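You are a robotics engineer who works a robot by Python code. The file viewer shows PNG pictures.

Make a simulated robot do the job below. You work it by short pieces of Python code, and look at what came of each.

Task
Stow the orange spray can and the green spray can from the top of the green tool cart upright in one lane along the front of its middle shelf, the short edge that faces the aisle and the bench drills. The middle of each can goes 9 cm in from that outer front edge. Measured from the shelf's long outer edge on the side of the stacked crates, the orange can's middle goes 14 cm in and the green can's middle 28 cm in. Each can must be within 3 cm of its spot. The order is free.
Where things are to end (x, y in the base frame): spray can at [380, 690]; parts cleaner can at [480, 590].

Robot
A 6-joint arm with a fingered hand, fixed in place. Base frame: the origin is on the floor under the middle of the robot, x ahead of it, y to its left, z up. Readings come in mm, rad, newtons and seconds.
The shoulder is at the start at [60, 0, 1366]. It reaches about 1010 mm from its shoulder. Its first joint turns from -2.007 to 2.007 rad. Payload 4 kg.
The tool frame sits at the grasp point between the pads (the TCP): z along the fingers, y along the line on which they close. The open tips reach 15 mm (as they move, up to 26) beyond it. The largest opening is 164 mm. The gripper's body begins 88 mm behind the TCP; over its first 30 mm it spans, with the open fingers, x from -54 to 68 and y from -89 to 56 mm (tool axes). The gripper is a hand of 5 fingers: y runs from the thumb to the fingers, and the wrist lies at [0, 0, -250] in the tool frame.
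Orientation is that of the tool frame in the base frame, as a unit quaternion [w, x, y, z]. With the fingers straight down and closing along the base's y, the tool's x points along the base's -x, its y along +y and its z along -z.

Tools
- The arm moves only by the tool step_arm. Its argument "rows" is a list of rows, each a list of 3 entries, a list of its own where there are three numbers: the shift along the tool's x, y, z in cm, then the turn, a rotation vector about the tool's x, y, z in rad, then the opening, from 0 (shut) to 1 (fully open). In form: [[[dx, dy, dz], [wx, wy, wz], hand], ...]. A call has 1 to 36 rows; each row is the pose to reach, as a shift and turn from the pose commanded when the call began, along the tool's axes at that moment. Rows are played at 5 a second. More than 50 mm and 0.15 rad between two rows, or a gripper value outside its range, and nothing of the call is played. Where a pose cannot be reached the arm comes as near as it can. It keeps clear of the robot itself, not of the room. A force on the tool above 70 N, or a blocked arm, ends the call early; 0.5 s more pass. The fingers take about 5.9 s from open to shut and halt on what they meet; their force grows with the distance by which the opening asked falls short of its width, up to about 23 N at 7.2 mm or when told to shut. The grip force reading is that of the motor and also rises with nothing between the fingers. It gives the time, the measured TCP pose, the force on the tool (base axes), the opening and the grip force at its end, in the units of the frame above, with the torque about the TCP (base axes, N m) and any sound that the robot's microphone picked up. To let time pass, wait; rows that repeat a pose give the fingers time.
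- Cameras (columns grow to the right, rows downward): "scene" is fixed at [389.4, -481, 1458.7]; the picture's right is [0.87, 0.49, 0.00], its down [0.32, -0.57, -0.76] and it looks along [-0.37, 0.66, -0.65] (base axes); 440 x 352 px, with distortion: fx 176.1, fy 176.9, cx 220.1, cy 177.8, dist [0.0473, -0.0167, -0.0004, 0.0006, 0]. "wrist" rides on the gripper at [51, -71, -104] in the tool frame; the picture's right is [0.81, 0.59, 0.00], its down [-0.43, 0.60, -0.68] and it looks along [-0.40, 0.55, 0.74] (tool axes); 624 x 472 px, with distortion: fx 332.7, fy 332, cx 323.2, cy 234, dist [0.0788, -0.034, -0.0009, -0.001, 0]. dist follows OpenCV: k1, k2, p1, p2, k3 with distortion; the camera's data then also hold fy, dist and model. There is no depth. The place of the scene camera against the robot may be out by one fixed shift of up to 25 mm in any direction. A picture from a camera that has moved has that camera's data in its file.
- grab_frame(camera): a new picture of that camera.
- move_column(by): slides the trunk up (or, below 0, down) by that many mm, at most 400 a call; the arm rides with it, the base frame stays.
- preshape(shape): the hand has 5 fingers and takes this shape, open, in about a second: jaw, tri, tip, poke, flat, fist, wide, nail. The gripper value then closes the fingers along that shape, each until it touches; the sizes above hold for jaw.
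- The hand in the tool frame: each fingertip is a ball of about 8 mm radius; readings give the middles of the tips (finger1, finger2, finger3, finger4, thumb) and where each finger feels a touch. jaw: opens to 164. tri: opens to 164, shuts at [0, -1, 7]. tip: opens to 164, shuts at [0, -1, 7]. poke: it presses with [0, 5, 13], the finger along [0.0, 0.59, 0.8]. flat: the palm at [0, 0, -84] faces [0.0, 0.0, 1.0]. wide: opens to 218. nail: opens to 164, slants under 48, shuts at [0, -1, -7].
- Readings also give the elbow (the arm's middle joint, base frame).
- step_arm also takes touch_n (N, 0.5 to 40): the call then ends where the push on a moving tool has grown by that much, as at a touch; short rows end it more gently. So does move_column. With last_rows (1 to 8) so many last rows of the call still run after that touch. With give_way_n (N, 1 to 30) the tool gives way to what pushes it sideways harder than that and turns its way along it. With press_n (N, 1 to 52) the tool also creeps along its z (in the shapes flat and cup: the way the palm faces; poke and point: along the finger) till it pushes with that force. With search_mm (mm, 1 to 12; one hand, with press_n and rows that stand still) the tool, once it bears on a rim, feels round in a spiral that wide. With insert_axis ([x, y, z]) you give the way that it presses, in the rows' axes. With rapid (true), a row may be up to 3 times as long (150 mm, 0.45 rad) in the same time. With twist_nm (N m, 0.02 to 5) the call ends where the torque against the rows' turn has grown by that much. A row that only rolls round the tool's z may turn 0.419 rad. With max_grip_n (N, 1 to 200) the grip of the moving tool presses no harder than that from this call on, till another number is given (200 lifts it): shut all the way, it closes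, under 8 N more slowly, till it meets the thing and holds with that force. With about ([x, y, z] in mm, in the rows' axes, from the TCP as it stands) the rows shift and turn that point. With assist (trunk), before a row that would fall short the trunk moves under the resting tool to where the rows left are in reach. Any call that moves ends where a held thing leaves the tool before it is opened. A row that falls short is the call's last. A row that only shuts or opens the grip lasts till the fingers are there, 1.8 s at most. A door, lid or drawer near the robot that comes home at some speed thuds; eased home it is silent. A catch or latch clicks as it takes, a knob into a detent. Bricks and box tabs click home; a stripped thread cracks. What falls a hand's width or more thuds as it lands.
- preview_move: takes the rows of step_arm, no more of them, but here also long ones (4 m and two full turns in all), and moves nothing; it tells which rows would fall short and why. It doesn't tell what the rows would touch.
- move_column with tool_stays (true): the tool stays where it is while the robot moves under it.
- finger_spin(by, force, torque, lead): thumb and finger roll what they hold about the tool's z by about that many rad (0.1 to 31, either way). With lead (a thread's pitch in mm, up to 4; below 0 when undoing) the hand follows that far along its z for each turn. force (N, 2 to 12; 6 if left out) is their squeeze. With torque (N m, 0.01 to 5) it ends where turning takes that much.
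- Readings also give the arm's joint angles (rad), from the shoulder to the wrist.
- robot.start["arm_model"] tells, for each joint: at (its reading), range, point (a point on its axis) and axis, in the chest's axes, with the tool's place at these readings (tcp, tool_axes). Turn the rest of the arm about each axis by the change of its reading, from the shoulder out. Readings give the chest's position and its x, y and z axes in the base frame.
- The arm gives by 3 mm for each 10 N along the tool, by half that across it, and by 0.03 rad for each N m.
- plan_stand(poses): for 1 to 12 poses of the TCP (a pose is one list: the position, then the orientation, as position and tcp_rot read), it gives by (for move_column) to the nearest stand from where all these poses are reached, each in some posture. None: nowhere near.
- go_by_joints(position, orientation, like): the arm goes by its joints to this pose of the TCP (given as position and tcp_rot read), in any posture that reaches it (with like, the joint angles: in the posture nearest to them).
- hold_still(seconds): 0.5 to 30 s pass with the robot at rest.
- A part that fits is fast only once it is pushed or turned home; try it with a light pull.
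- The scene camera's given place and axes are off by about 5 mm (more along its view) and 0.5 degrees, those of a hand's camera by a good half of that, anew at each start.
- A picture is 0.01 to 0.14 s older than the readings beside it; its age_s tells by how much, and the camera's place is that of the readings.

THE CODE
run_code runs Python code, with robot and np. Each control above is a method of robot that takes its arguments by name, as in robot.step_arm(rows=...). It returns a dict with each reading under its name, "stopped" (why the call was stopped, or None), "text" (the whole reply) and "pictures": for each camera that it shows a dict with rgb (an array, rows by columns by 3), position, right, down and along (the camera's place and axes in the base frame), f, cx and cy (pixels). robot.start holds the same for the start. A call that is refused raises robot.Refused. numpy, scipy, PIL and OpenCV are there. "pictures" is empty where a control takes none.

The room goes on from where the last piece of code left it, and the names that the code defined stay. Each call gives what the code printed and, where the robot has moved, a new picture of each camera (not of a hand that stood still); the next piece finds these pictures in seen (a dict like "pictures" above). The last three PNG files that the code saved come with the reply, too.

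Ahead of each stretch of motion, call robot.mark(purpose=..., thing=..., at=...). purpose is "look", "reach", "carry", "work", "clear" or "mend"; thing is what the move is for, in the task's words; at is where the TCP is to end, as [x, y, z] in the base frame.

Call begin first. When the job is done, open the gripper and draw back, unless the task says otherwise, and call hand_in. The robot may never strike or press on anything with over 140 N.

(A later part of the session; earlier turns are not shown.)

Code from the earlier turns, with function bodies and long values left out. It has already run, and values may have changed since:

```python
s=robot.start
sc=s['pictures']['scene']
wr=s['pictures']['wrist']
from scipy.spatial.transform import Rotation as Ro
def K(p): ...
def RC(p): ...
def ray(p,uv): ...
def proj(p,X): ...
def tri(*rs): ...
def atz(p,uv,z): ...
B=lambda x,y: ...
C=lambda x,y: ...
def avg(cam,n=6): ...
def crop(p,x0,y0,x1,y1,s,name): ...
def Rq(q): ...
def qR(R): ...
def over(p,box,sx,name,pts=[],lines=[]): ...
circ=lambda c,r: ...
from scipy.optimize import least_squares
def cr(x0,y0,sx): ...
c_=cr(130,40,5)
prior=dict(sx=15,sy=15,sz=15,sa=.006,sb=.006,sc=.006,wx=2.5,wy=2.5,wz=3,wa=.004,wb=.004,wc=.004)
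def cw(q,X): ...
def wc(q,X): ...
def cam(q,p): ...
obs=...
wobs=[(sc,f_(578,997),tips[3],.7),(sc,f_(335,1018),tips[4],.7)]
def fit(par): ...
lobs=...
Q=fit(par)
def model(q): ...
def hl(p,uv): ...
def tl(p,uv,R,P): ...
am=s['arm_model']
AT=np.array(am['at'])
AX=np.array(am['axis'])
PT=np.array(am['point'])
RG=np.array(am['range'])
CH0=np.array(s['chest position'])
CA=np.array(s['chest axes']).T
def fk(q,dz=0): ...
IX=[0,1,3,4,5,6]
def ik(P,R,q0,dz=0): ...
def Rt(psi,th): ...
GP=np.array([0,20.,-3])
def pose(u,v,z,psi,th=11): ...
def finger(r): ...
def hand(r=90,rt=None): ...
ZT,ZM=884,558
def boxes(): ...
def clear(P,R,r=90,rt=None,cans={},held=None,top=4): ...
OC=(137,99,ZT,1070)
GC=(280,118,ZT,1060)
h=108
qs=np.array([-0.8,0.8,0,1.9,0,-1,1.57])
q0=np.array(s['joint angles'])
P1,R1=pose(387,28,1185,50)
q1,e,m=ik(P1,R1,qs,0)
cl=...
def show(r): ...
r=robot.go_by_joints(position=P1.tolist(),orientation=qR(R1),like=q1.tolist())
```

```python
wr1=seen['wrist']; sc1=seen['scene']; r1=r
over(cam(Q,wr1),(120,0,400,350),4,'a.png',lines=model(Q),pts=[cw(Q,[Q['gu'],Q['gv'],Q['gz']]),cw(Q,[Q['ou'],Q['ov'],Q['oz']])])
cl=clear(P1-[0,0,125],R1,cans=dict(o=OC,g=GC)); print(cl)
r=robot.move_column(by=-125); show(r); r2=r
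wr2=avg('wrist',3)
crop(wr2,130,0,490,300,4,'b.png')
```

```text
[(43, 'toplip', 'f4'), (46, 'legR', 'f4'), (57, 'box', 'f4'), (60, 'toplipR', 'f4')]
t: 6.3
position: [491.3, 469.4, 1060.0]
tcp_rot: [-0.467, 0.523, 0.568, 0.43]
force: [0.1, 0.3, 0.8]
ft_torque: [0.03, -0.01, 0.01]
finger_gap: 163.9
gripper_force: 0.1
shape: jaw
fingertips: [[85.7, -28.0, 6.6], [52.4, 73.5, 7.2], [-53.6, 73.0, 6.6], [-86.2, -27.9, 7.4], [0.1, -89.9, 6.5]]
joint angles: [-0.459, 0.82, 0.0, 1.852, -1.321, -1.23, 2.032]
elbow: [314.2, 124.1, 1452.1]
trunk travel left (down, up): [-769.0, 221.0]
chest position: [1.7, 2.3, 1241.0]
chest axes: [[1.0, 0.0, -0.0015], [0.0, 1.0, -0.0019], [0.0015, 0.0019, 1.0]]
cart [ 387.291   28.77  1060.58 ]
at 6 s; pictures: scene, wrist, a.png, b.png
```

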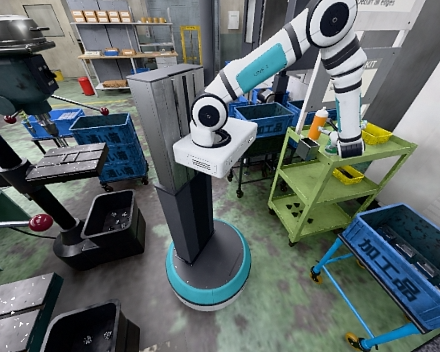

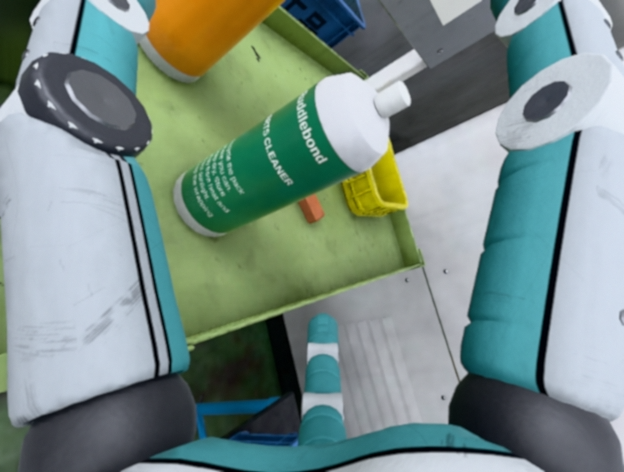

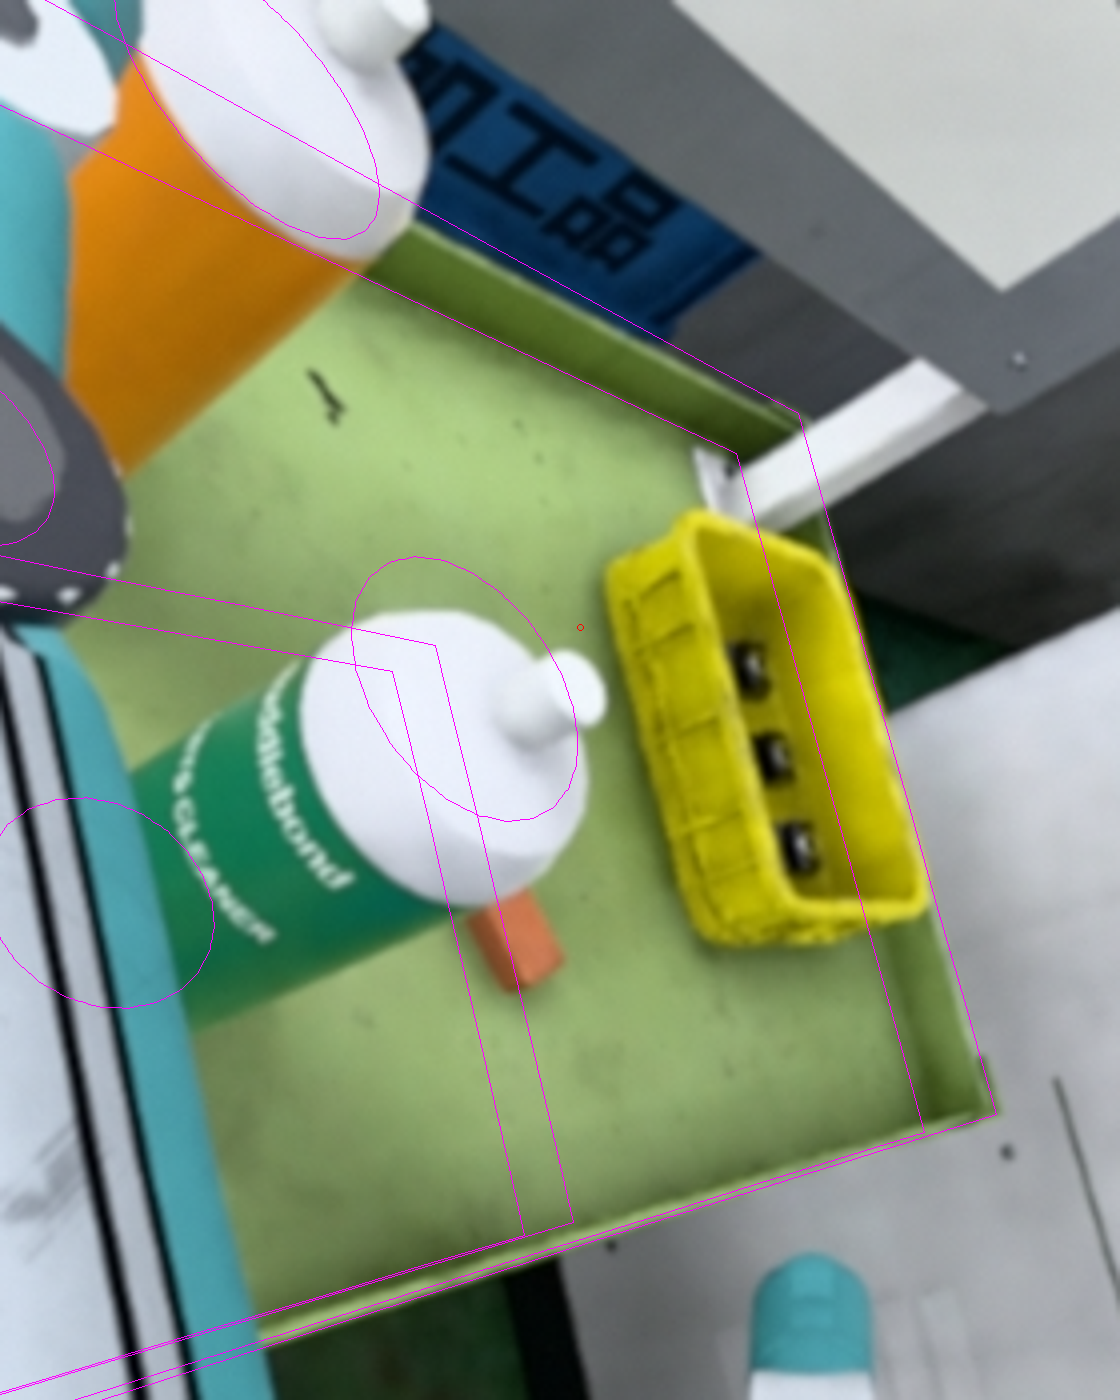

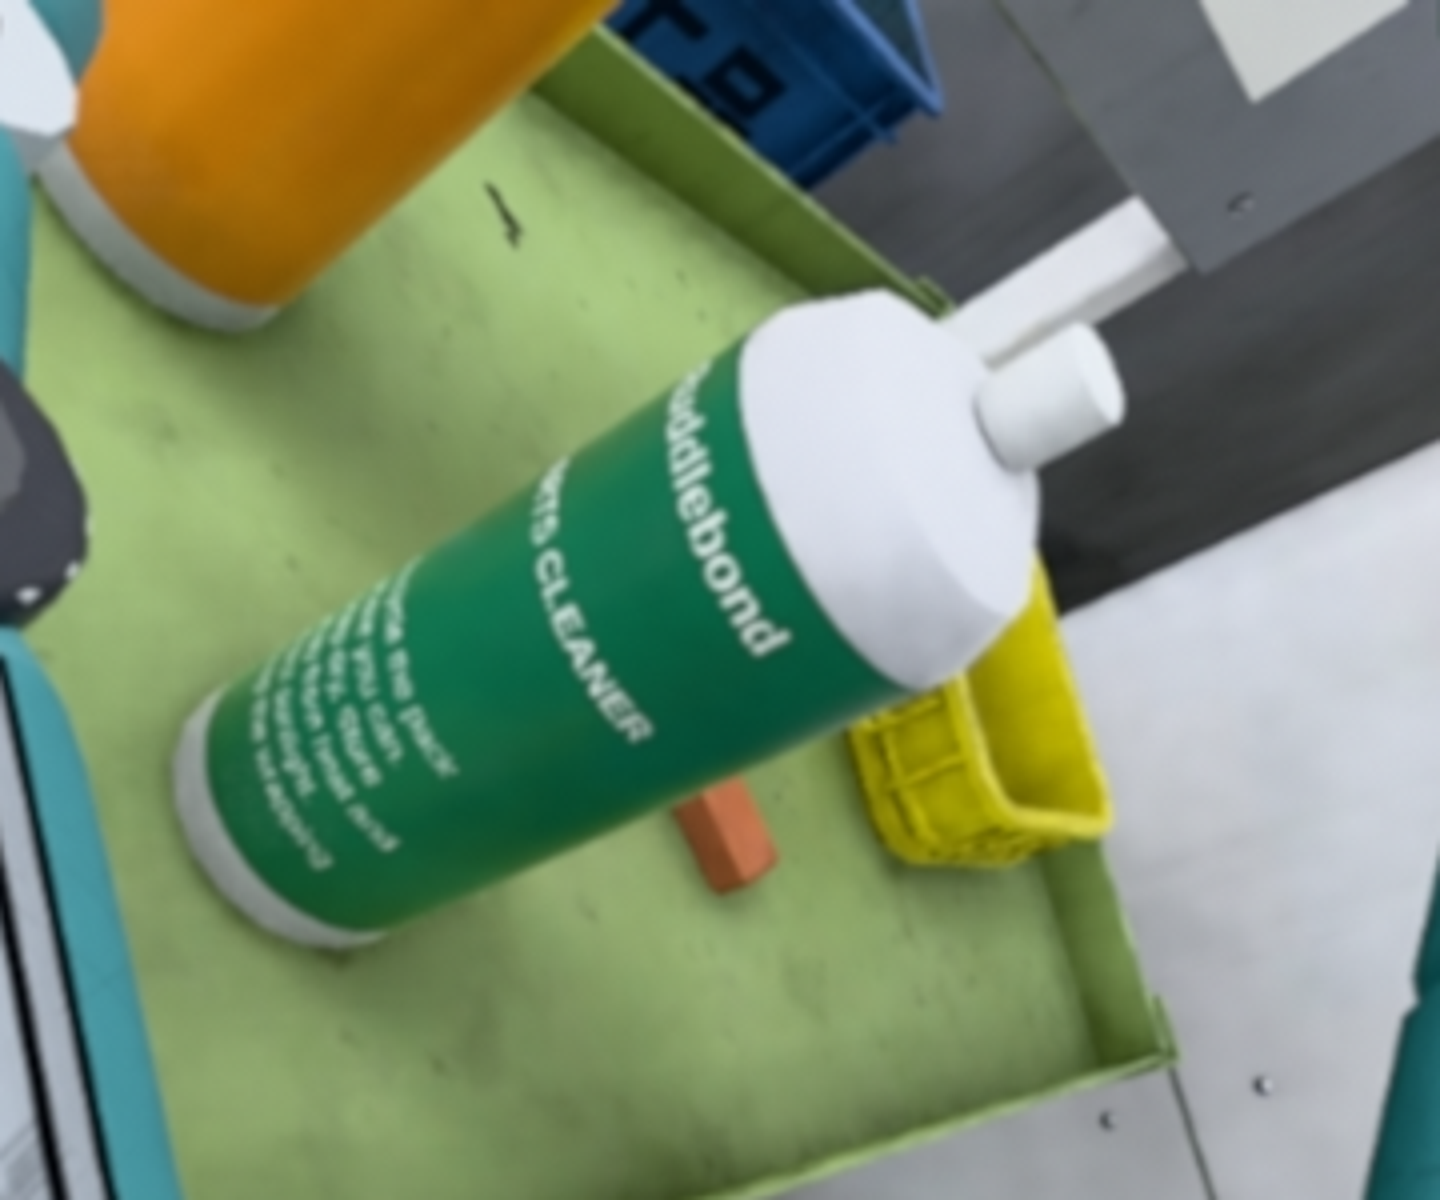

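```python
d_=cr(120,0,4); e_=cr(130,0,4); g_=cr(270,255,6)
obs=[o for o in obs if o[2]!='gu,gv,ztb+3']
obs+=[(wr1,d_(577,688),'gu,gv,gz',.7),(wr1,d_(404,2),'ou,ov,oz',1.5),(wr1,d_(999,1113),'W,L,zt',1),(wr1,d_(310,371),'k1,k2,zf',.7),(wr1,d_(1018,360),'k3,k4,k5',.5),
(wr2,e_(1101,373),'gu,gv,gz',.7),(wr2,e_(1178,1060),'W,L,zt',1),(wr2,e_(489,185),'k1,k2,zf',.7),(wr2,e_(1241,203),'k3,k4,k5',.5),(wr,g_(172,514),'k1,k2,zf',1),(sc,cr(280,0,8)(715,790),'k3,k4,k5',.6)]
for p,uv in [(wr1,d_(135,770)),(wr1,d_(300,662)),(wr1,d_(195,1030)),(wr1,d_(445,908)),(wr2,e_(222,686)),(wr2,e_(735,347)),(wr2,e_(385,932)),(wr2,e_(920,692))]: lobs.append((p,uv,'gu,gv,880','gu,gv,1000',.8,'rg'))
for p,uv in [(wr1,d_(130,472)),(wr1,d_(365,268)),(wr2,e_(285,300)),(wr2,e_(610,8))]: lobs.append((p,uv,'ou,ov,880','ou,ov,1000',.8,'ro'))
lobs+=[(wr1,d_(265,1340),'W-2,0,zt','W-2,400,zt',1),(wr2,e_(720,1197),'W-2,0,zt','W-2,400,zt',1)]
cobs=[(wr2,e_(*uv),'gu,gv,zf+1,rg') for uv in [(174,780),(200,860),(260,922),(320,947)]]+[(wr2,e_(*uv),'ou,ov,zf+1,ro') for uv in [(40,185),(110,270),(220,328)]]+[(wr2,e_(*uv),'gu,gv,gl,rg') for uv in [(741,400),(775,540),(850,655)]]+[(wr1,d_(*uv),'gu,gv,gl,rg') for uv in [(301,720),(350,840),(430,898)]]+[(wr,c_(660,1207),'ou,ov,zf+1,ro')]+[(wr2,e_(*uv),'gu,gv,gs,rg') for uv in [(935,560),(985,610)]]+[(wr1,d_(*uv),'ou,ov,os,ro') for uv in [(330,170),(385,195)]]
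def fit(par):
    ks=list(par)
    def res(x):
        q=dict(zip(ks,x)); r=[q[k]/v for k,v in prior.items()]; cc={}
        def cm(p):
            if id(p) not in cc: cc[id(p)]=cam(q,p)
            return cc[id(p)]
        for p,uv,e,sg in obs: r+=list((proj(cm(p),cw(q,eval(e,{},q)))[0]-uv)/sg)
        for p,uv,X,sg in wobs: r+=list((proj(cm(p),X)[0]-uv)/sg)
        for p,uv,e1,e2,sg,*rad in lobs:
            o,d=ray(cm(p),uv); A=cw(q,eval(e1,{},q)); Bb=cw(q,eval(e2,{},q)); t=(Bb-A)/np.linalg.norm(Bb-A); n=np.cross(d,t); n/=np.linalg.norm(n)
            dist=(A-o)@n; rng=abs(np.cross(A-o,t)@n/(np.cross(d,t)@n))
            if rad: dist=abs(dist)-eval(rad[0],{},q)
            r.append(dist/rng*p['f']/sg)
        for p,uv,e in cobs:
            u,v,z,rr=eval(e,{},q); X=wc(q,atz(cm(p),uv,z)); r.append((np.hypot(X[0]-u,X[1]-v)-rr)/1.2)
        return np.array(r)
    S=least_squares(res,np.array([par[k] for k in ks],float),x_scale='jac',loss='soft_l1',f_scale=2,max_nfev=40)
    sd=np.sqrt(np.diag(np.linalg.pinv(S.jac.T@S.jac,rcond=1e-15)))
    print('; '.join(f'{k} {v:.4g}±{e:.2g}' for k,v,e in zip(ks,S.x,sd))); print(S.fun.round(1))
    return dict(zip(ks,S.x))
par=dict(Q); par.update(zf=884,k1=80,k2=250,k3=72,k4=510,k5=1070,gl=1030,gs=1045,os=1060)
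Q0=Q; Q=fit(par)
def model(q):
    W,L=q['W'],q['L']; ls=[]
    for z in (q['zt'],q['ztb'],q['zm'],q['zmb']): ls.append([[0,0,z],[W,0,z],[W,L,z],[0,L,z],[0,0,z]])
    for u,v in ((0,0),(W,0),(35,0),(W-35,0)): ls.append([[u,v,180],[u,v,q['zt']]])
    for z in (q['bzt'],q['bzb']): ls.append([[q['bx0'],0,z],[q['bx0'],q['bv'],z],[q['bx1'],q['bv'],z],[q['bx1'],0,z],[q['bx0'],0,z]])
    for z in (q['zf'],q['os']): ls.append(circ([q['ou'],q['ov'],z],q['ro']))
    for z in (q['zf'],q['gs']): ls.append(circ([q['gu'],q['gv'],z],q['rg']))
    return [cw(q,l) for l in ls]
T2=np.array(r2['position'])+np.array(r2['fingertips'])@Rq(r2['tcp_rot']).T
over(cam(Q,wr2),(130,0,490,380),3.5,'a.png',lines=model(Q),pts=[T2[2]])
```

```text
sx -9.049±4.8; sy -15.85±5.4; sz -8.633±4.5; sa -0.00436±0.0036; sb -0.001567±0.0035; sc 0.0003494±0.003; wx -0.2846±1.2; wy -0.7081±1.1; wz -1.034±2.4; wa -0.001813±0.0022; wb 0.003303±0.0018; wc -0.003546±0.0018; ox 219.1±1.9; oy 727.6±3.4; yaw 0.7873±0.0031; W 416.5±2.7; L 561.4±5.1; zt 918±2.5; ztb 871.1±2.9; zm 588.5±4.5; zmb 540.7±5; b1 892.3±2.7; b2 561.8±4.6; b3 182.2±6.9; bu 15.58±1.2; bx0 210.3±1.9; bx1 303.4±3.7; bv -62.81±2.6; bvb 0.6242±3.1; bzt 946.7±2.5; bzb 861.3±3.5; ou 138.7±1.7; ov 100.9±2; oz 1084±2.1; gu 298.7±2.4; gv 100.7±2.1; gz 1085±1.7; ro 32.52±0.57; rg 32.54±0.35; zf 881.1±1.9; k1 64.33±2.1; k2 237.3±2.4; k3 73.78±4.1; k4 492.4±5.7; k5 1071±2.1; gl 1038±1.7; gs 1045±2; os 1062±1.9
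[ -0.6  -1.1  -0.6  -0.7  -0.3   0.1  -0.1  -0.3  -0.3  -0.5   0.8  -0.9  -0.6  -0.5   0.1   0.3  -0.8   0.4  -0.8  -0.2   0.7   1.2   0.2  -0.1
   0.1  -0.   -0.2  -0.1   0.3  -0.1  -1.    0.2  -0.1   0.    0.4   0.3  -0.3   0.4  -0.1   0.7  -0.2  -0.5   0.2  -0.1   0.5  -0.2   0.6   0.1
  -0.6   0.3   0.3   0.2   0.2  -0.   -0.4  -0.9  -0.3   0.6  -0.2   0.    0.3  -0.   -0.   -0.2   0.2  -0.5  -1.4  -1.2  -0.3  -0.6  -0.    0.
   0.2   0.   -0.5  -0.3  -0.4  -0.4   0.2  -0.3  -0.   -0.1  -0.4  -0.    0.1   0.9  -0.4   0.1   0.1  -0.9   0.6  -0.1   0.7  -0.3  -0.4  -1.
  -0.    0.1   0.2   0.1   0.1  -0.8  -0.2  -0.1  -0.5  -1.3  -0.    0.3   0.3   0.3   0.5  -0.4  -0.   -0.3   0.2  -0.1  -0.5  -0.1   0.2   0.5
  -0.6  -3.4   0.7   0.1   0.4   1.1  -0.2   0.4  -0.4  -0.   -0.2   2.3  -0.3  -0.3  -0.2   0.5   0.8   0.2  -0.6  -1.2   0.3   0.7  -0.2  -0.3
  -0.1  -0.4 -12.9   2.5   0.8  -1.2]
at 6 s; pictures: a.png
```

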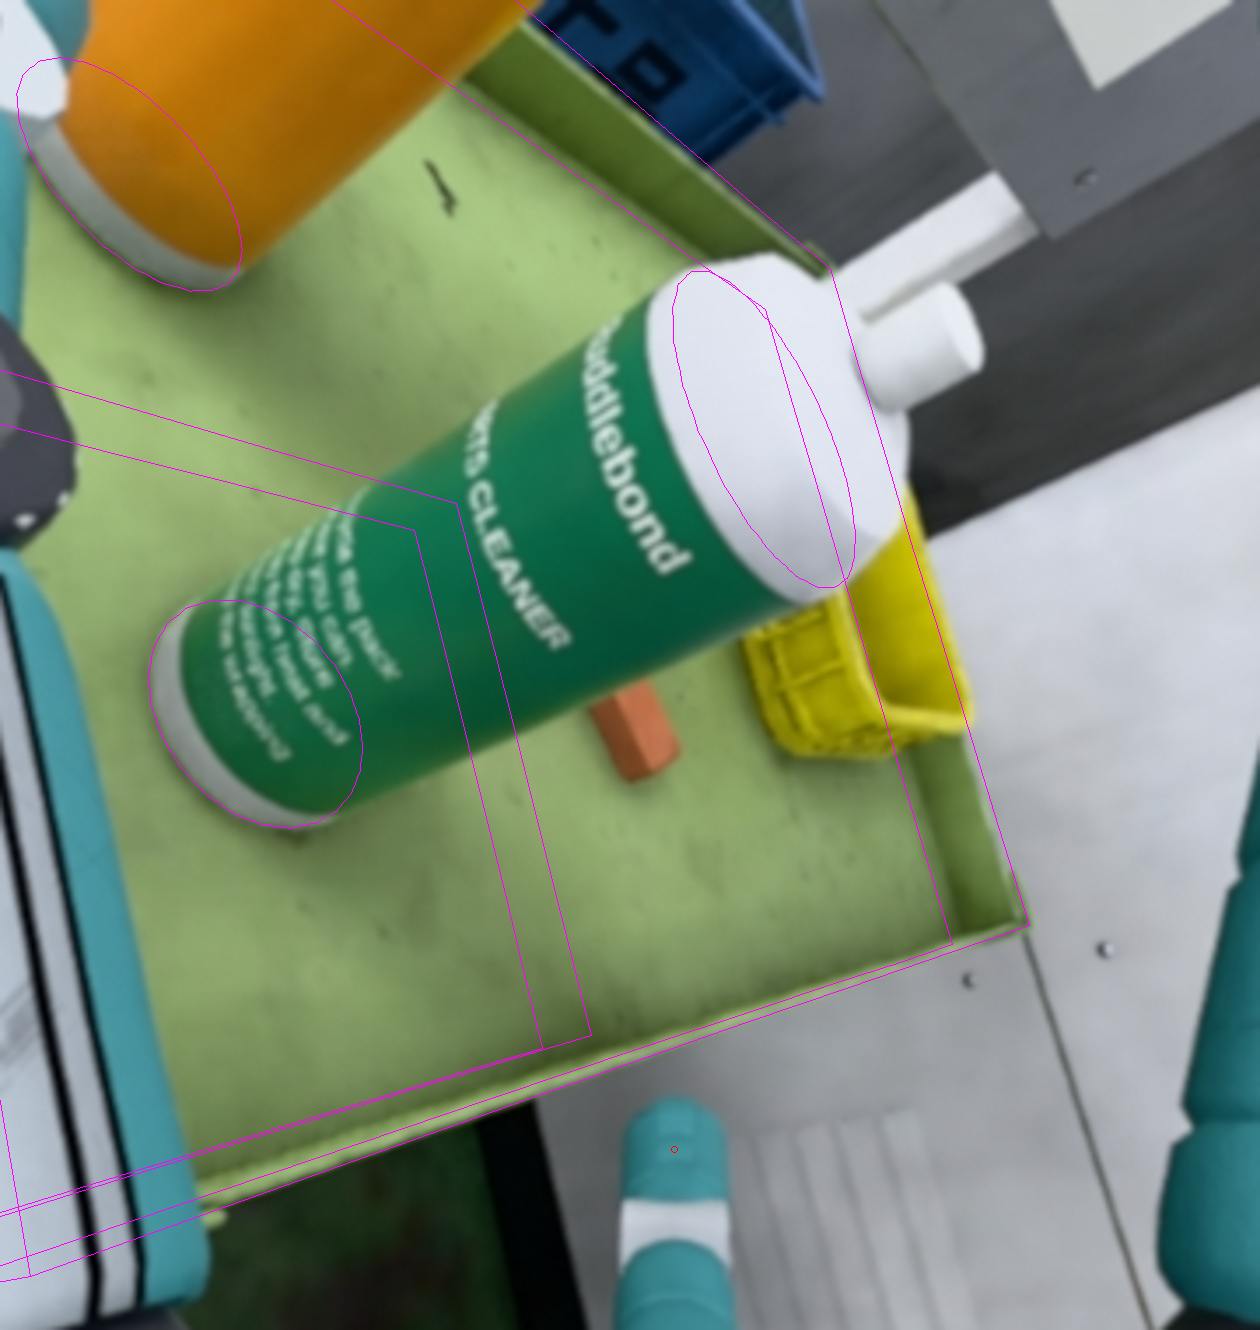

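```python
from scipy.interpolate import PchipInterpolator, CubicSpline
ZT=Q['zf']; ZM=Q['zm']-(Q['zt']-Q['zf']); print(ZT,ZM,cw(Q,[140,90,0]),cw(Q,[280,90,0]))
OC=(Q['ou'],Q['ov'],ZT,1064); GC=(Q['gu'],Q['gv'],ZT,1064)
def state(r):
    R=Rq(r['tcp_rot']); c=wc(Q,np.array(r['position'])+R@GP); z=R[:,2]
    return np.r_[c,np.degrees(np.arctan2(z[1],z[0])-Q['yaw']),np.degrees(-np.arcsin(z[2]))]
def path(wps,steps):
    # wps: (u,v,z,psi,th); steps: mm per row at each waypoint
    W=np.array(wps,float); d=np.maximum(np.linalg.norm(np.diff(W[:,:3],axis=0),axis=1),5*np.abs(np.diff(W[:,3]))); S=np.r_[0,np.cumsum(d)]
    f=PchipInterpolator(S,W); ss=np.linspace(0,S[-1],2000); X=f(ss)
    ds=np.maximum(np.linalg.norm(np.diff(X[:,:3],axis=0),axis=1),6*np.abs(np.diff(X[:,3])))
    T=np.r_[0,np.cumsum(ds/np.interp(ss[1:],S,steps))]; n=int(np.ceil(T[-1]))
    return f(np.interp(np.linspace(0,T[-1],n+1)[1:],T,ss))
def rows_of(pts,g,r):
    Pc=np.array(r['position']); Rc=Rq(r['tcp_rot']); rows=[]
    g=np.broadcast_to(g,len(pts))
    for a,gi in zip(pts,g):
        P,R=pose(*a); rows.append([(Rc.T@(P-Pc)/10).tolist(),Ro.from_matrix(Rc.T@R).as_rotvec().tolist(),float(gi)])
    return rows
def check(pts,r,dz=None,**k):
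    q=np.array(r['joint angles']); dz=r['chest position'][2]-CH0[2] if dz is None else dz
    for a in pts:
        P,R=pose(*a); q,e,m=ik(P,R,q,dz); print(np.round(a),'lim',round(m,2),clear(P,R,top=3,**k))
def back(c,sb,z,psi,th=11,lat=0):
    a=np.radians(psi); return [c[0]+sb*np.sin(a)+lat*np.cos(a),c[1]-sb*np.cos(a)+lat*np.sin(a),z,psi,th]
pts=path([state(r),back(GC,62,1038,50,lat=-1.5),back(GC,26,1007,50,lat=-1.5),back(GC,0,ZT+h,50,lat=.5)],[16,18,12,6])
check(pts,r,cans=dict(o=OC,g=GC))
rows=rows_of(pts,1,r); print(robot.preview_move(rows=rows)['text'])
```

```text
881.0754406606346 551.5191753893505 [381.839 692.562   0.   ] [481.023 593.755   0.   ]
[ 379.   32. 1057.   50.   11.] lim 0.2 [(45, 'toplip', 'f4'), (46, 'box', 'f4'), (52, 'legR', 'f4')]
[ 367.   42. 1052.   50.   11.] lim 0.21 [(33, 'box', 'f4'), (39, 'toplip', 'f4'), (52, 'legR', 'f4')]
[ 355.   51. 1045.   50.   11.] lim 0.22 [(21, 'box', 'f4'), (32, 'toplip', 'f4'), (44, 'g', 'f2')]
[ 344.   61. 1037.   50.   11.] lim 0.24 [(15, 'box', 'f4'), (27, 'toplip', 'f4'), (31, 'g', 'f2')]
[ 334.   69. 1027.   50.   11.] lim 0.24 [(15, 'box', 'f4'), (20, 'g', 'f2'), (23, 'toplip', 'f4')]
[ 326.   76. 1017.   50.   11.] lim 0.25 [(13, 'g', 'f2'), (14, 'box', 'f4'), (17, 'toplip', 'f4')]
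[ 319.   82. 1008.   50.   11.] lim 0.26 [(10, 'g', 'f2'), (15, 'box', 'f4'), (15, 'toplip', 'f4')]
[ 313.   88. 1002.   50.   11.] lim 0.27 [(9, 'g', 'f2'), (14, 'toplip', 'f4'), (17, 'box', 'f4')]
[307.  93. 997.  50.  11.] lim 0.27 [(8, 'g', 'f2'), (13, 'toplip', 'f4'), (18, 'box', 'f4')]
[303.  97. 992.  50.  11.] lim 0.28 [(7, 'g', 'f2'), (14, 'toplip', 'f4'), (16, 'top', 'f4')]
[299. 101. 989.  50.  11.] lim 0.28 [(4, 'g', 'f1'), (13, 'top', 'f4'), (16, 'toplip', 'f4')]
every row is in reach
fingertips at the last pose, as now bent (base frame): [[451.0, 609.0, 1071.0], [552.0, 613.0, 1039.0], [554.0, 593.0, 935.0], [454.0, 577.0, 902.0], [391.0, 588.0, 987.0]]
at 6 s; pictures: scene, wrist
```

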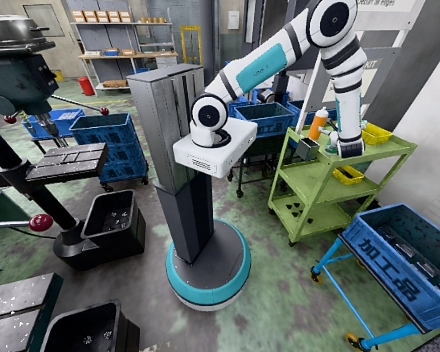

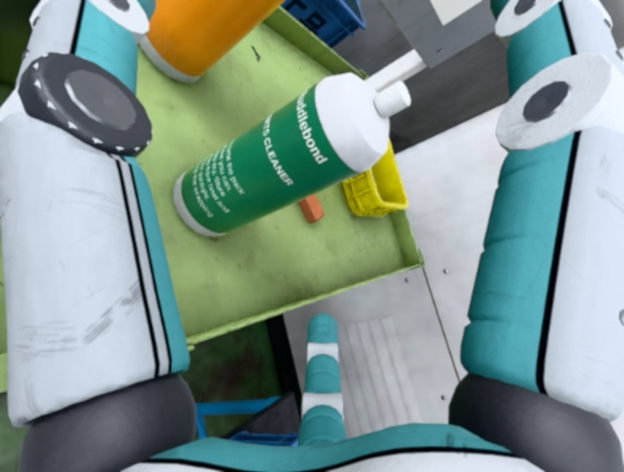

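```python
pts=path([state(r),back(GC,62,1039,50,lat=-1),back(GC,26,1008,50,lat=-1.5),back(GC,0,ZT+h,50,lat=0)],[16,20,13,6])
robot.mark(purpose='reach',thing='green spray can',at=pose(*pts[-1])[0].tolist())
r=robot.step_arm(rows=rows_of(pts,1,r)); show(r); r3=r
wr3=avg('wrist',2)
over(cam(Q,wr3),(0,0,624,472),2,'a.png',lines=model(Q)[-2:])
```

```text
t: 8.7
position: [480.2, 587.7, 988.7]
tcp_rot: [-0.471, 0.52, 0.572, 0.426]
force: [0.2, -0.1, -0.4]
ft_torque: [-0.01, 0.02, 0.01]
finger_gap: 163.9
gripper_force: 0.0
shape: jaw
fingertips: [[85.7, -28.0, 6.6], [52.4, 73.5, 7.2], [-53.6, 73.0, 6.6], [-86.2, -27.9, 7.4], [0.1, -89.9, 6.5]]
joint angles: [-0.658, 1.079, 0.0, 1.557, -1.159, -1.136, 2.042]
elbow: [324.4, 201.9, 1371.3]
joints allow a turn about the tool's z of: [0.873, -5.061]
trunk travel left (down, up): [-769.0, 221.0]
chest position: [2.3, 4.4, 1239.6]
chest axes: [[1.0, 0.0, -0.0016], [0.0, 1.0, -0.0027], [0.0016, 0.0027, 1.0]]
cart [298.693  98.681 989.232]
at 9 s; pictures: scene, wrist, a.png
```

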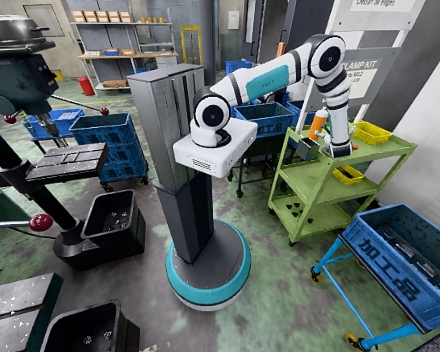

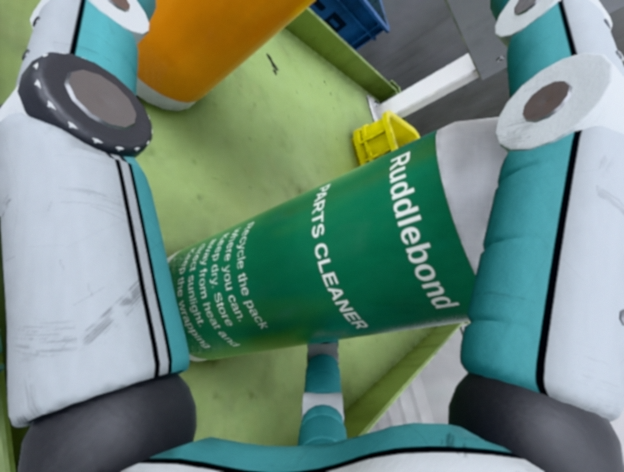

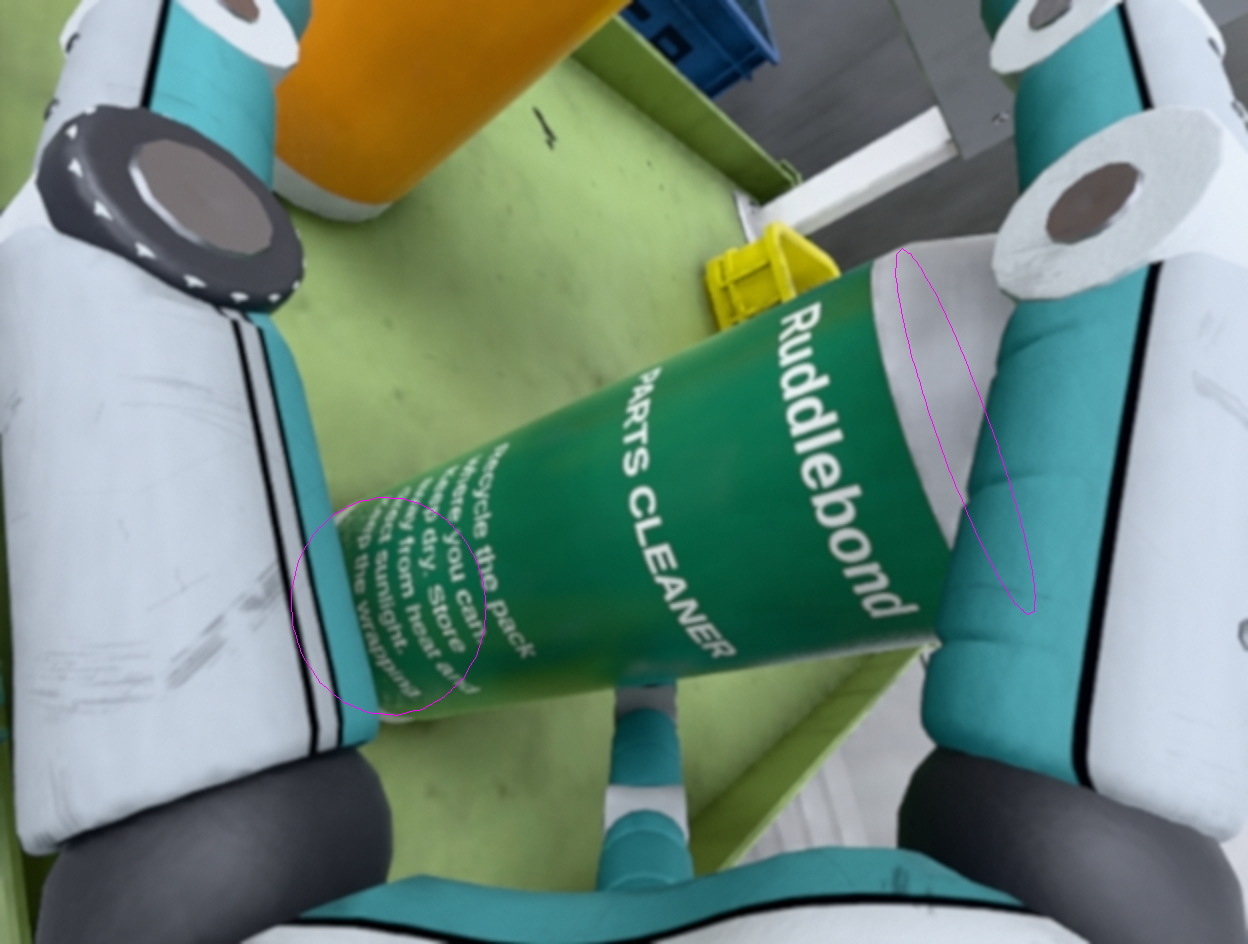

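```python
def axis(p,e1,e2,rad=32.5):
    c=cam(Q,p); o=c['position']; D1=np.array([ray(c,uv)[1] for uv in e1]); D2=np.array([ray(c,uv)[1] for uv in e2])
    n1=np.linalg.svd(D1)[2][-1]; n2=np.linalg.svd(D2)[2][-1]
    n1*=np.sign(n1@D2.mean(0)); n2*=np.sign(n2@D1.mean(0))
    a=np.cross(n1,n2); a/=np.linalg.norm(a); a*=np.sign(a[2])
    X=o+np.linalg.solve(np.array([n1,n2,a]),[rad,rad,0]); return X,a
def edge(p,A,Bp,n=25,w=5):
    from scipy.ndimage import map_coordinates,gaussian_filter1d
    A=np.array(A,float);Bp=np.array(Bp,float); t=(Bp-A)/np.linalg.norm(Bp-A); nn=np.array([-t[1],t[0]]); ss=np.arange(-w,w+.01,.1); out=[]
    for c in np.linspace(A,Bp,n):
        X=c+ss[:,None]*nn; v=np.array([map_coordinates(p['rgb'][...,k].astype(float),[X[:,1],X[:,0]],order=1,mode='nearest') for k in range(3)])
        g=np.linalg.norm(gaussian_filter1d(v,8,axis=1,order=1,mode='nearest'),axis=0); out.append(ss[g.argmax()])
    out=np.array(out); x=np.linspace(0,1,n)
    S=least_squares(lambda k:k[0]+k[1]*x-out,[np.median(out),0],loss='cauchy',f_scale=.4)
    print('edge',S.x.round(1),'mad',np.median(abs(S.fun)).round(2))
    return [A+nn*S.x[0],Bp+nn*S.x.sum()]
def inhand(p,r,e1,e2):
    X,a=axis(p,e1,e2); P=np.array(r['position']); R=Rq(r['tcp_rot']); Xt=R.T@(X-P); at=R.T@a; Xt=Xt-at*Xt[0]/at[0]
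    print('axis in tool',Xt,at,'cart',wc(Q,P+R@Xt),'tilt u,v deg',np.degrees(wc(Q,X+a)-wc(Q,X))[:2]); return Xt,at
inhand(wr3,r3,edge(wr3,(180,252),(430,134)),edge(wr3,(212,359),(420,327)))
```

```text
edge [-0.2 -1.5] mad 0.49
edge [-0.9  0.3] mad 0.69
axis in tool [ 0.    19.696 -4.824] [ 0.978 -0.022 -0.207] cart [299.881  97.309 989.587] tilt u,v deg [-0.138 -1.325]
at 9 s; pictures: none, as the robot has not moved
```

```python
r=robot.step_arm(rows=[[[0,0.1,0],[0,0,0],0.68]],max_grip_n=18); show(r); r4=r
```

```text
t: 9.3
position: [480.4, 588.0, 988.4]
tcp_rot: [-0.47, 0.52, 0.571, 0.426]
force: [0.1, -0.4, -0.5]
ft_torque: [0.01, 0.0, 0.01]
finger_gap: 149.4
gripper_force: 0.0
shape: jaw
fingertips: [[75.1, -24.0, 7.4], [47.5, 63.7, 7.6], [-46.9, 63.7, 6.9], [-74.4, -24.1, 6.4], [0.6, -78.8, 7.3]]
joint angles: [-0.658, 1.079, 0.0, 1.555, -1.157, -1.136, 2.042]
elbow: [320.3, 203.9, 1371.6]
joints allow a turn about the tool's z of: [0.873, -5.061]
trunk travel left (down, up): [-769.0, 221.0]
chest position: [2.3, 4.2, 1239.6]
chest axes: [[1.0, 0.0, -0.0016], [0.0, 1.0, -0.0025], [0.0016, 0.0025, 1.0]]
cart [298.649  99.006 988.937]
at 9 s; pictures: scene, wrist
```

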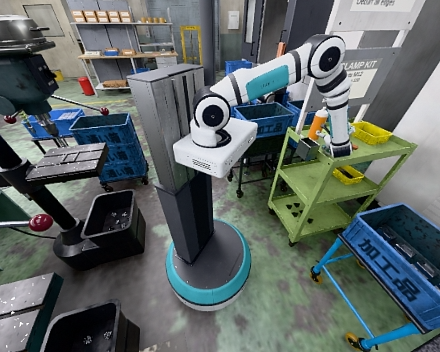

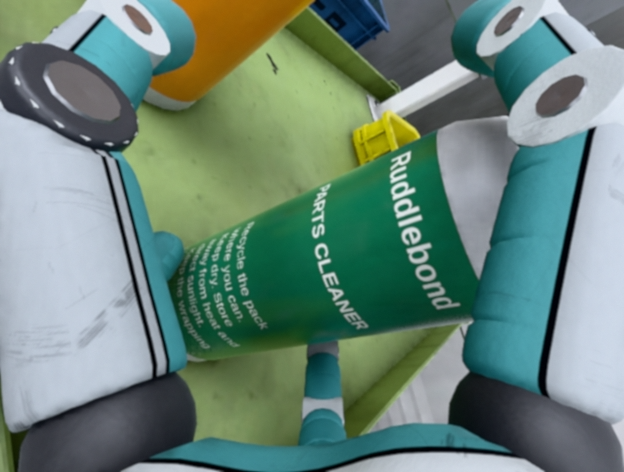

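```python
g=robot.grab_frame(camera='wrist'); print(g['text']); wr4=g['pictures']['wrist']; crop(wr4,0,0,624,472,2,'a.png')
```

```text
taken
at 11 s; pictures: a.png
```

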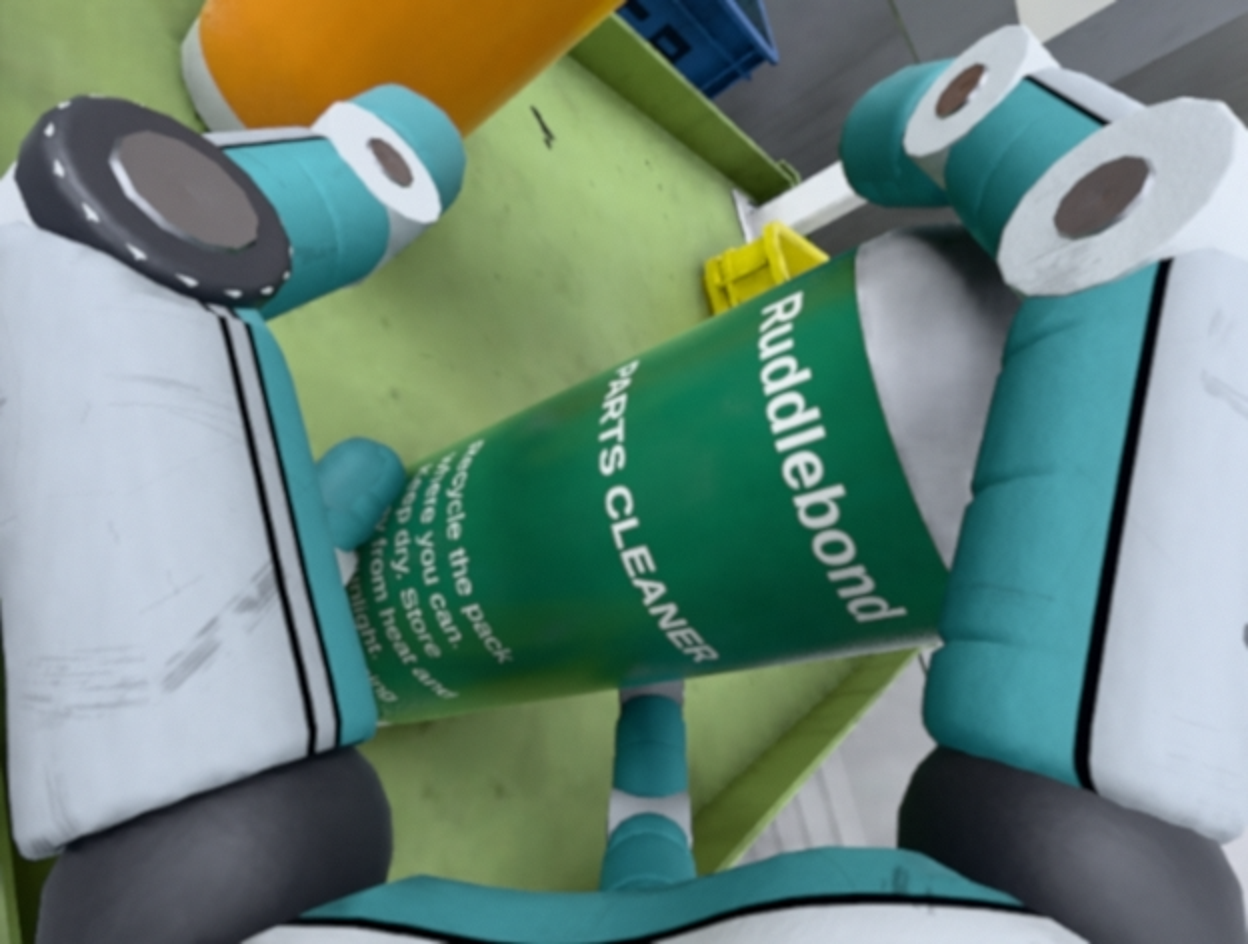

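```python
Xt,at=inhand(wr4,r4,edge(wr4,(210,234),(422,127)),edge(wr4,(200,361),(420,328)))
assert Xt[2]>-22
r=robot.step_arm(rows=[[[0,0,0],[0,0,0],0.38],[[0,0,0],[0,0,0],0.1],[[0,0,0],[0,0,0],0.0]],max_grip_n=18); show(r); r5=r
```

```text
edge [-3.3  2.2] mad 0.32
edge [-1.   0.1] mad 0.25
axis in tool [ 0.    15.579 -6.843] [ 0.978 -0.018 -0.206] cart [298.732  93.198 989.694] tilt u,v deg [-0.012 -1.128]
t: 13.6
position: [482.4, 590.9, 989.8]
tcp_rot: [-0.469, 0.52, 0.572, 0.427]
force: [0.7, 1.3, 4.3]
mean force: [0.02, 0.53, 1.07]
ft_torque: [-0.05, -0.04, 0.03]
finger_gap: 70.1
gripper_force: 17.9
shape: jaw
fingertips: [[41.3, -18.0, 2.5], [30.6, 44.5, 5.9], [-33.8, 51.5, 7.2], [-34.6, -22.4, 4.0], [-0.2, -22.7, 1.1]]
touch: [[54.9, -16.7, -16.1], [31.2, 42.9, 0.3], [-34.3, 47.0, 5.8], [-34.2, -16.6, 3.8], [0.0, -16.5, -2.5]]
joint angles: [-0.658, 1.077, 0.0, 1.552, -1.161, -1.133, 2.044]
elbow: [318.6, 201.7, 1375.7]
joints allow a turn about the tool's z of: [0.873, -5.061]
trunk travel left (down, up): [-769.0, 221.0]
chest position: [2.1, 4.1, 1239.7]
chest axes: [[1.0, 0.0, -0.0014], [0.0, 1.0, -0.0024], [0.0014, 0.0024, 1.0]]
cart [298.028 102.46  990.401]
at 14 s; pictures: scene, wrist
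```

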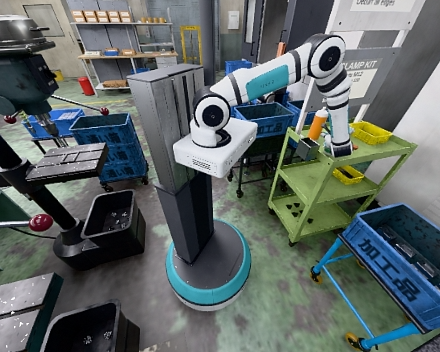

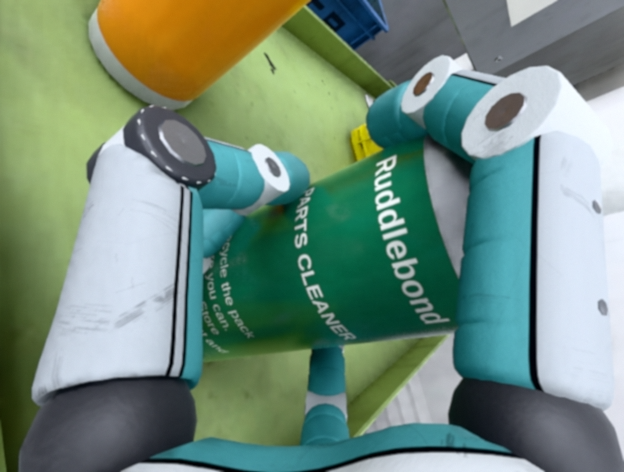

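```python
wr5=avg('wrist',3); crop(wr5,170,100,490,400,4,'a.png')
Xt,at=inhand(wr5,r5,edge(wr5,(318,184),(388,148),w=4),edge(wr5,(210,360),(450,330)))
print(edge(wr5,(244,216),(262,208),n=8,w=3))
```

```text
edge [-2.3  1.1] mad 0.29
edge [-0.6  3. ] mad 0.37
axis in tool [  0.     13.915 -12.062] [ 0.97  -0.041 -0.238] cart [300.979  92.101 992.166] tilt u,v deg [ 0.401 -3.472]
edge [ 1.2 -0.4] mad 0.21
[array([244.484, 217.088]), array([262.314, 208.706])]
at 14 s; pictures: a.png
```

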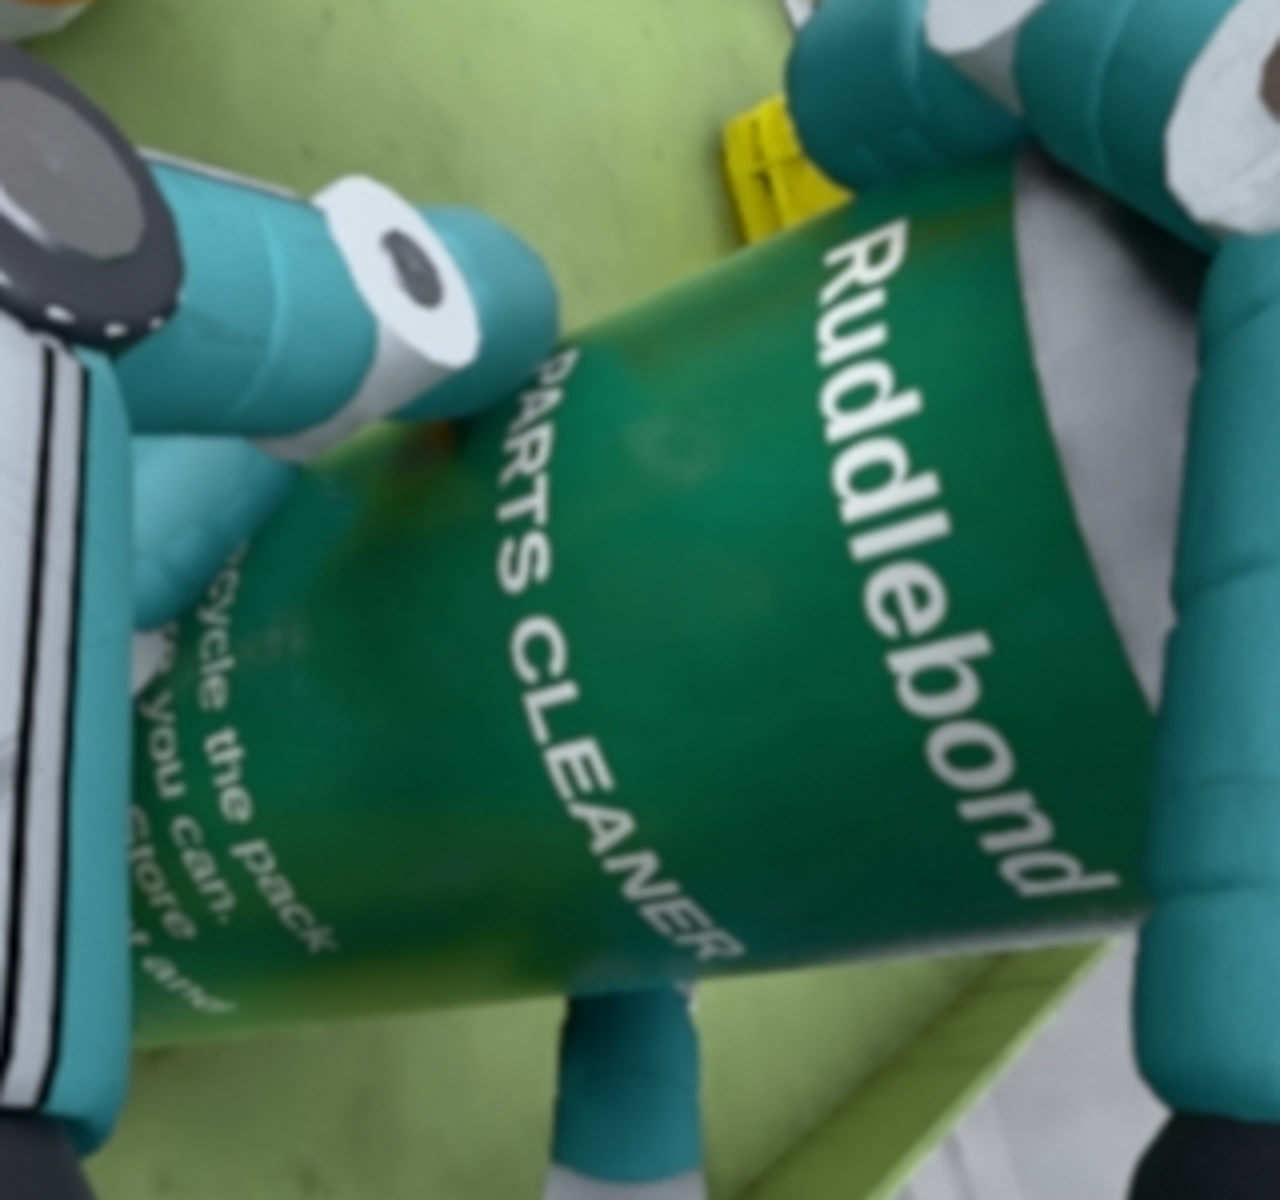

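```python
def finger(r):
    rs=[22,42,60,78,90]; I=lambda a:np.interp(r,rs,a)
    return np.array([[48,-90],[I([62,70,75,77,74.3]),I([-43,-47,-49,-50,-49])],[I([42,57,69,80,84.3]),I([-16,-17,-18,-19,-19])],[r,I([3,5,7,7,7])]])
GP=np.array([0,14.,-12]); st=state(r); print(st)
OUT=[352,-88,1062,32,13]
pts=path([st,[st[0]+2,st[1]-2,st[2]+30,50,12],[st[0]+20,st[1]-25,1062,48,13],[350,0,1076,42,13],OUT],[8,18,28,32,14])
check(pts,r,r_=None,cans=dict(o=OC)) if 0 else None
def check(pts,rd,dz=None,q=None,**k):
    q=np.array(rd['joint angles']) if q is None else q; dz=rd['chest position'][2]-CH0[2] if dz is None else dz
    for a in pts:
        P,R=pose(*a); q,e,m=ik(P,R,q,dz); print(np.round(a),'lim',round(m,2),clear(P,R,top=3,**k))
check(pts,r,r=58,rt=23,held=(110,204),cans=dict(o=OC))
print(robot.preview_move(rows=rows_of(pts,0,r))['text'])
p2=path([[352,-88,733,32,13],[305,-35,733,17,13],[283,40,733,6,13],[280,85,715,3,13],[280,91,675,3,13]],[14,28,26,18,10])
check(p2,r,dz=-125-329,r=58,rt=23,held=(110,204))
```

```text
[300.987  92.205 992.154  50.301  11.263]
[ 301.   92. 1001.   50.   11.] lim 0.3 [(10, 'top', 'can'), (21, 'box', 'f4'), (22, 'toplip', 'f4')]
[ 302.   91. 1013.   50.   12.] lim 0.31 [(20, 'box', 'f4'), (22, 'top', 'can'), (30, 'toplip', 'f4')]
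[ 304.   89. 1029.   50.   12.] lim 0.32 [(25, 'box', 'f4'), (38, 'top', 'can'), (43, 'toplip', 'f4')]
[ 311.   81. 1047.   49.   13.] lim 0.33 [(37, 'box', 'f4'), (47, 'toplip', 'can'), (56, 'legR', 'can')]
[ 321.   67. 1062.   48.   13.] lim 0.33 [(35, 'box', 'can'), (45, 'toplip', 'can'), (49, 'legR', 'can')]
[ 335.   44. 1070.   46.   13.] lim 0.32 [(25, 'box', 'can'), (43, 'toplip', 'can'), (45, 'legR', 'can')]
[ 346.   18. 1075.   44.   13.] lim 0.31 [(22, 'box', 'can'), (47, 'legR', 'can'), (47, 'toplip', 'can')]
[ 350.  -11. 1076.   41.   13.] lim 0.29 [(24, 'box', 'can'), (48, 'legR', 'can'), (48, 'toplip', 'can')]
[ 351.  -36. 1074.   38.   13.] lim 0.27 [(23, 'box', 'can'), (46, 'toplip', 'can'), (48, 'legR', 'can')]
[ 352.  -57. 1070.   36.   13.] lim 0.25 [(21, 'box', 'can'), (49, 'toplip', 'can'), (53, 'legR', 'can')]
[ 352.  -74. 1066.   34.   13.] lim 0.22 [(20, 'box', 'can'), (56, 'toplip', 'can'), (60, 'legR', 'can')]
[ 352.  -88. 1062.   32.   13.] lim 0.2 [(23, 'box', 'can'), (65, 'toplip', 'can'), (69, 'legR', 'can')]
every row is in reach
fingertips at the last pose, as now bent (base frame): [[379.0, 445.0, 1096.0], [441.0, 431.0, 1086.0], [445.0, 417.0, 1022.0], [372.0, 431.0, 1023.0], [372.0, 435.0, 1057.0]]
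[343. -81. 733.  30.  13.] lim 0.2 [(39, 'legR', 'f2'), (50, 'box', 'can'), (59, 'midlip', 'can')]
[334. -73. 733.  27.  13.] lim 0.21 [(37, 'legR', 'f2'), (42, 'box', 'can'), (53, 'midlip', 'can')]
[323. -62. 733.  23.  13.] lim 0.22 [(36, 'box', 'can'), (36, 'legR', 'f2'), (45, 'midlip', 'can')]
[312. -47. 733.  20.  13.] lim 0.26 [(34, 'box', 'can'), (34, 'legR', 'f2'), (37, 'midlip', 'can')]
[301. -25. 733.  15.  13.] lim 0.31 [(33, 'legR', 'f2'), (34, 'box', 'can'), (35, 'midlip', 'can')]
[292.  -0. 733.  11.  13.] lim 0.36 [(32, 'legR', 'f2'), (34, 'box', 'can'), (35, 'midlip', 'can')]
[285.  25. 733.   7.  13.] lim 0.42 [(31, 'box', 'cam'), (35, 'legR', 'f3'), (35, 'midlip', 'can')]
[282.  51. 732.   5.  13.] lim 0.46 [(32, 'box', 'cam'), (36, 'midlip', 'can'), (38, 'legR', 'f3')]
[281.  72. 725.   4.  13.] lim 0.49 [(39, 'box', 'cam'), (40, 'legR', 'f3'), (43, 'midlip', 'can')]
[280.  86. 713.   3.  13.] lim 0.5 [(42, 'legR', 'f3'), (50, 'midlip', 'can'), (51, 'box', 'cam')]
[280.  89. 698.   3.  13.] lim 0.49 [(37, 'mid', 'can'), (43, 'legR', 'f3'), (46, 'midlip', 'f4')]
[280.  91. 686.   3.  13.] lim 0.47 [(24, 'mid', 'can'), (37, 'midlip', 'f4'), (43, 'legR', 'f3')]
[280.  91. 675.   3.  13.] lim 0.46 [(13, 'mid', 'can'), (30, 'midlip', 'f4'), (43, 'legR', 'f3')]
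at 14 s; pictures: scene, wrist
```

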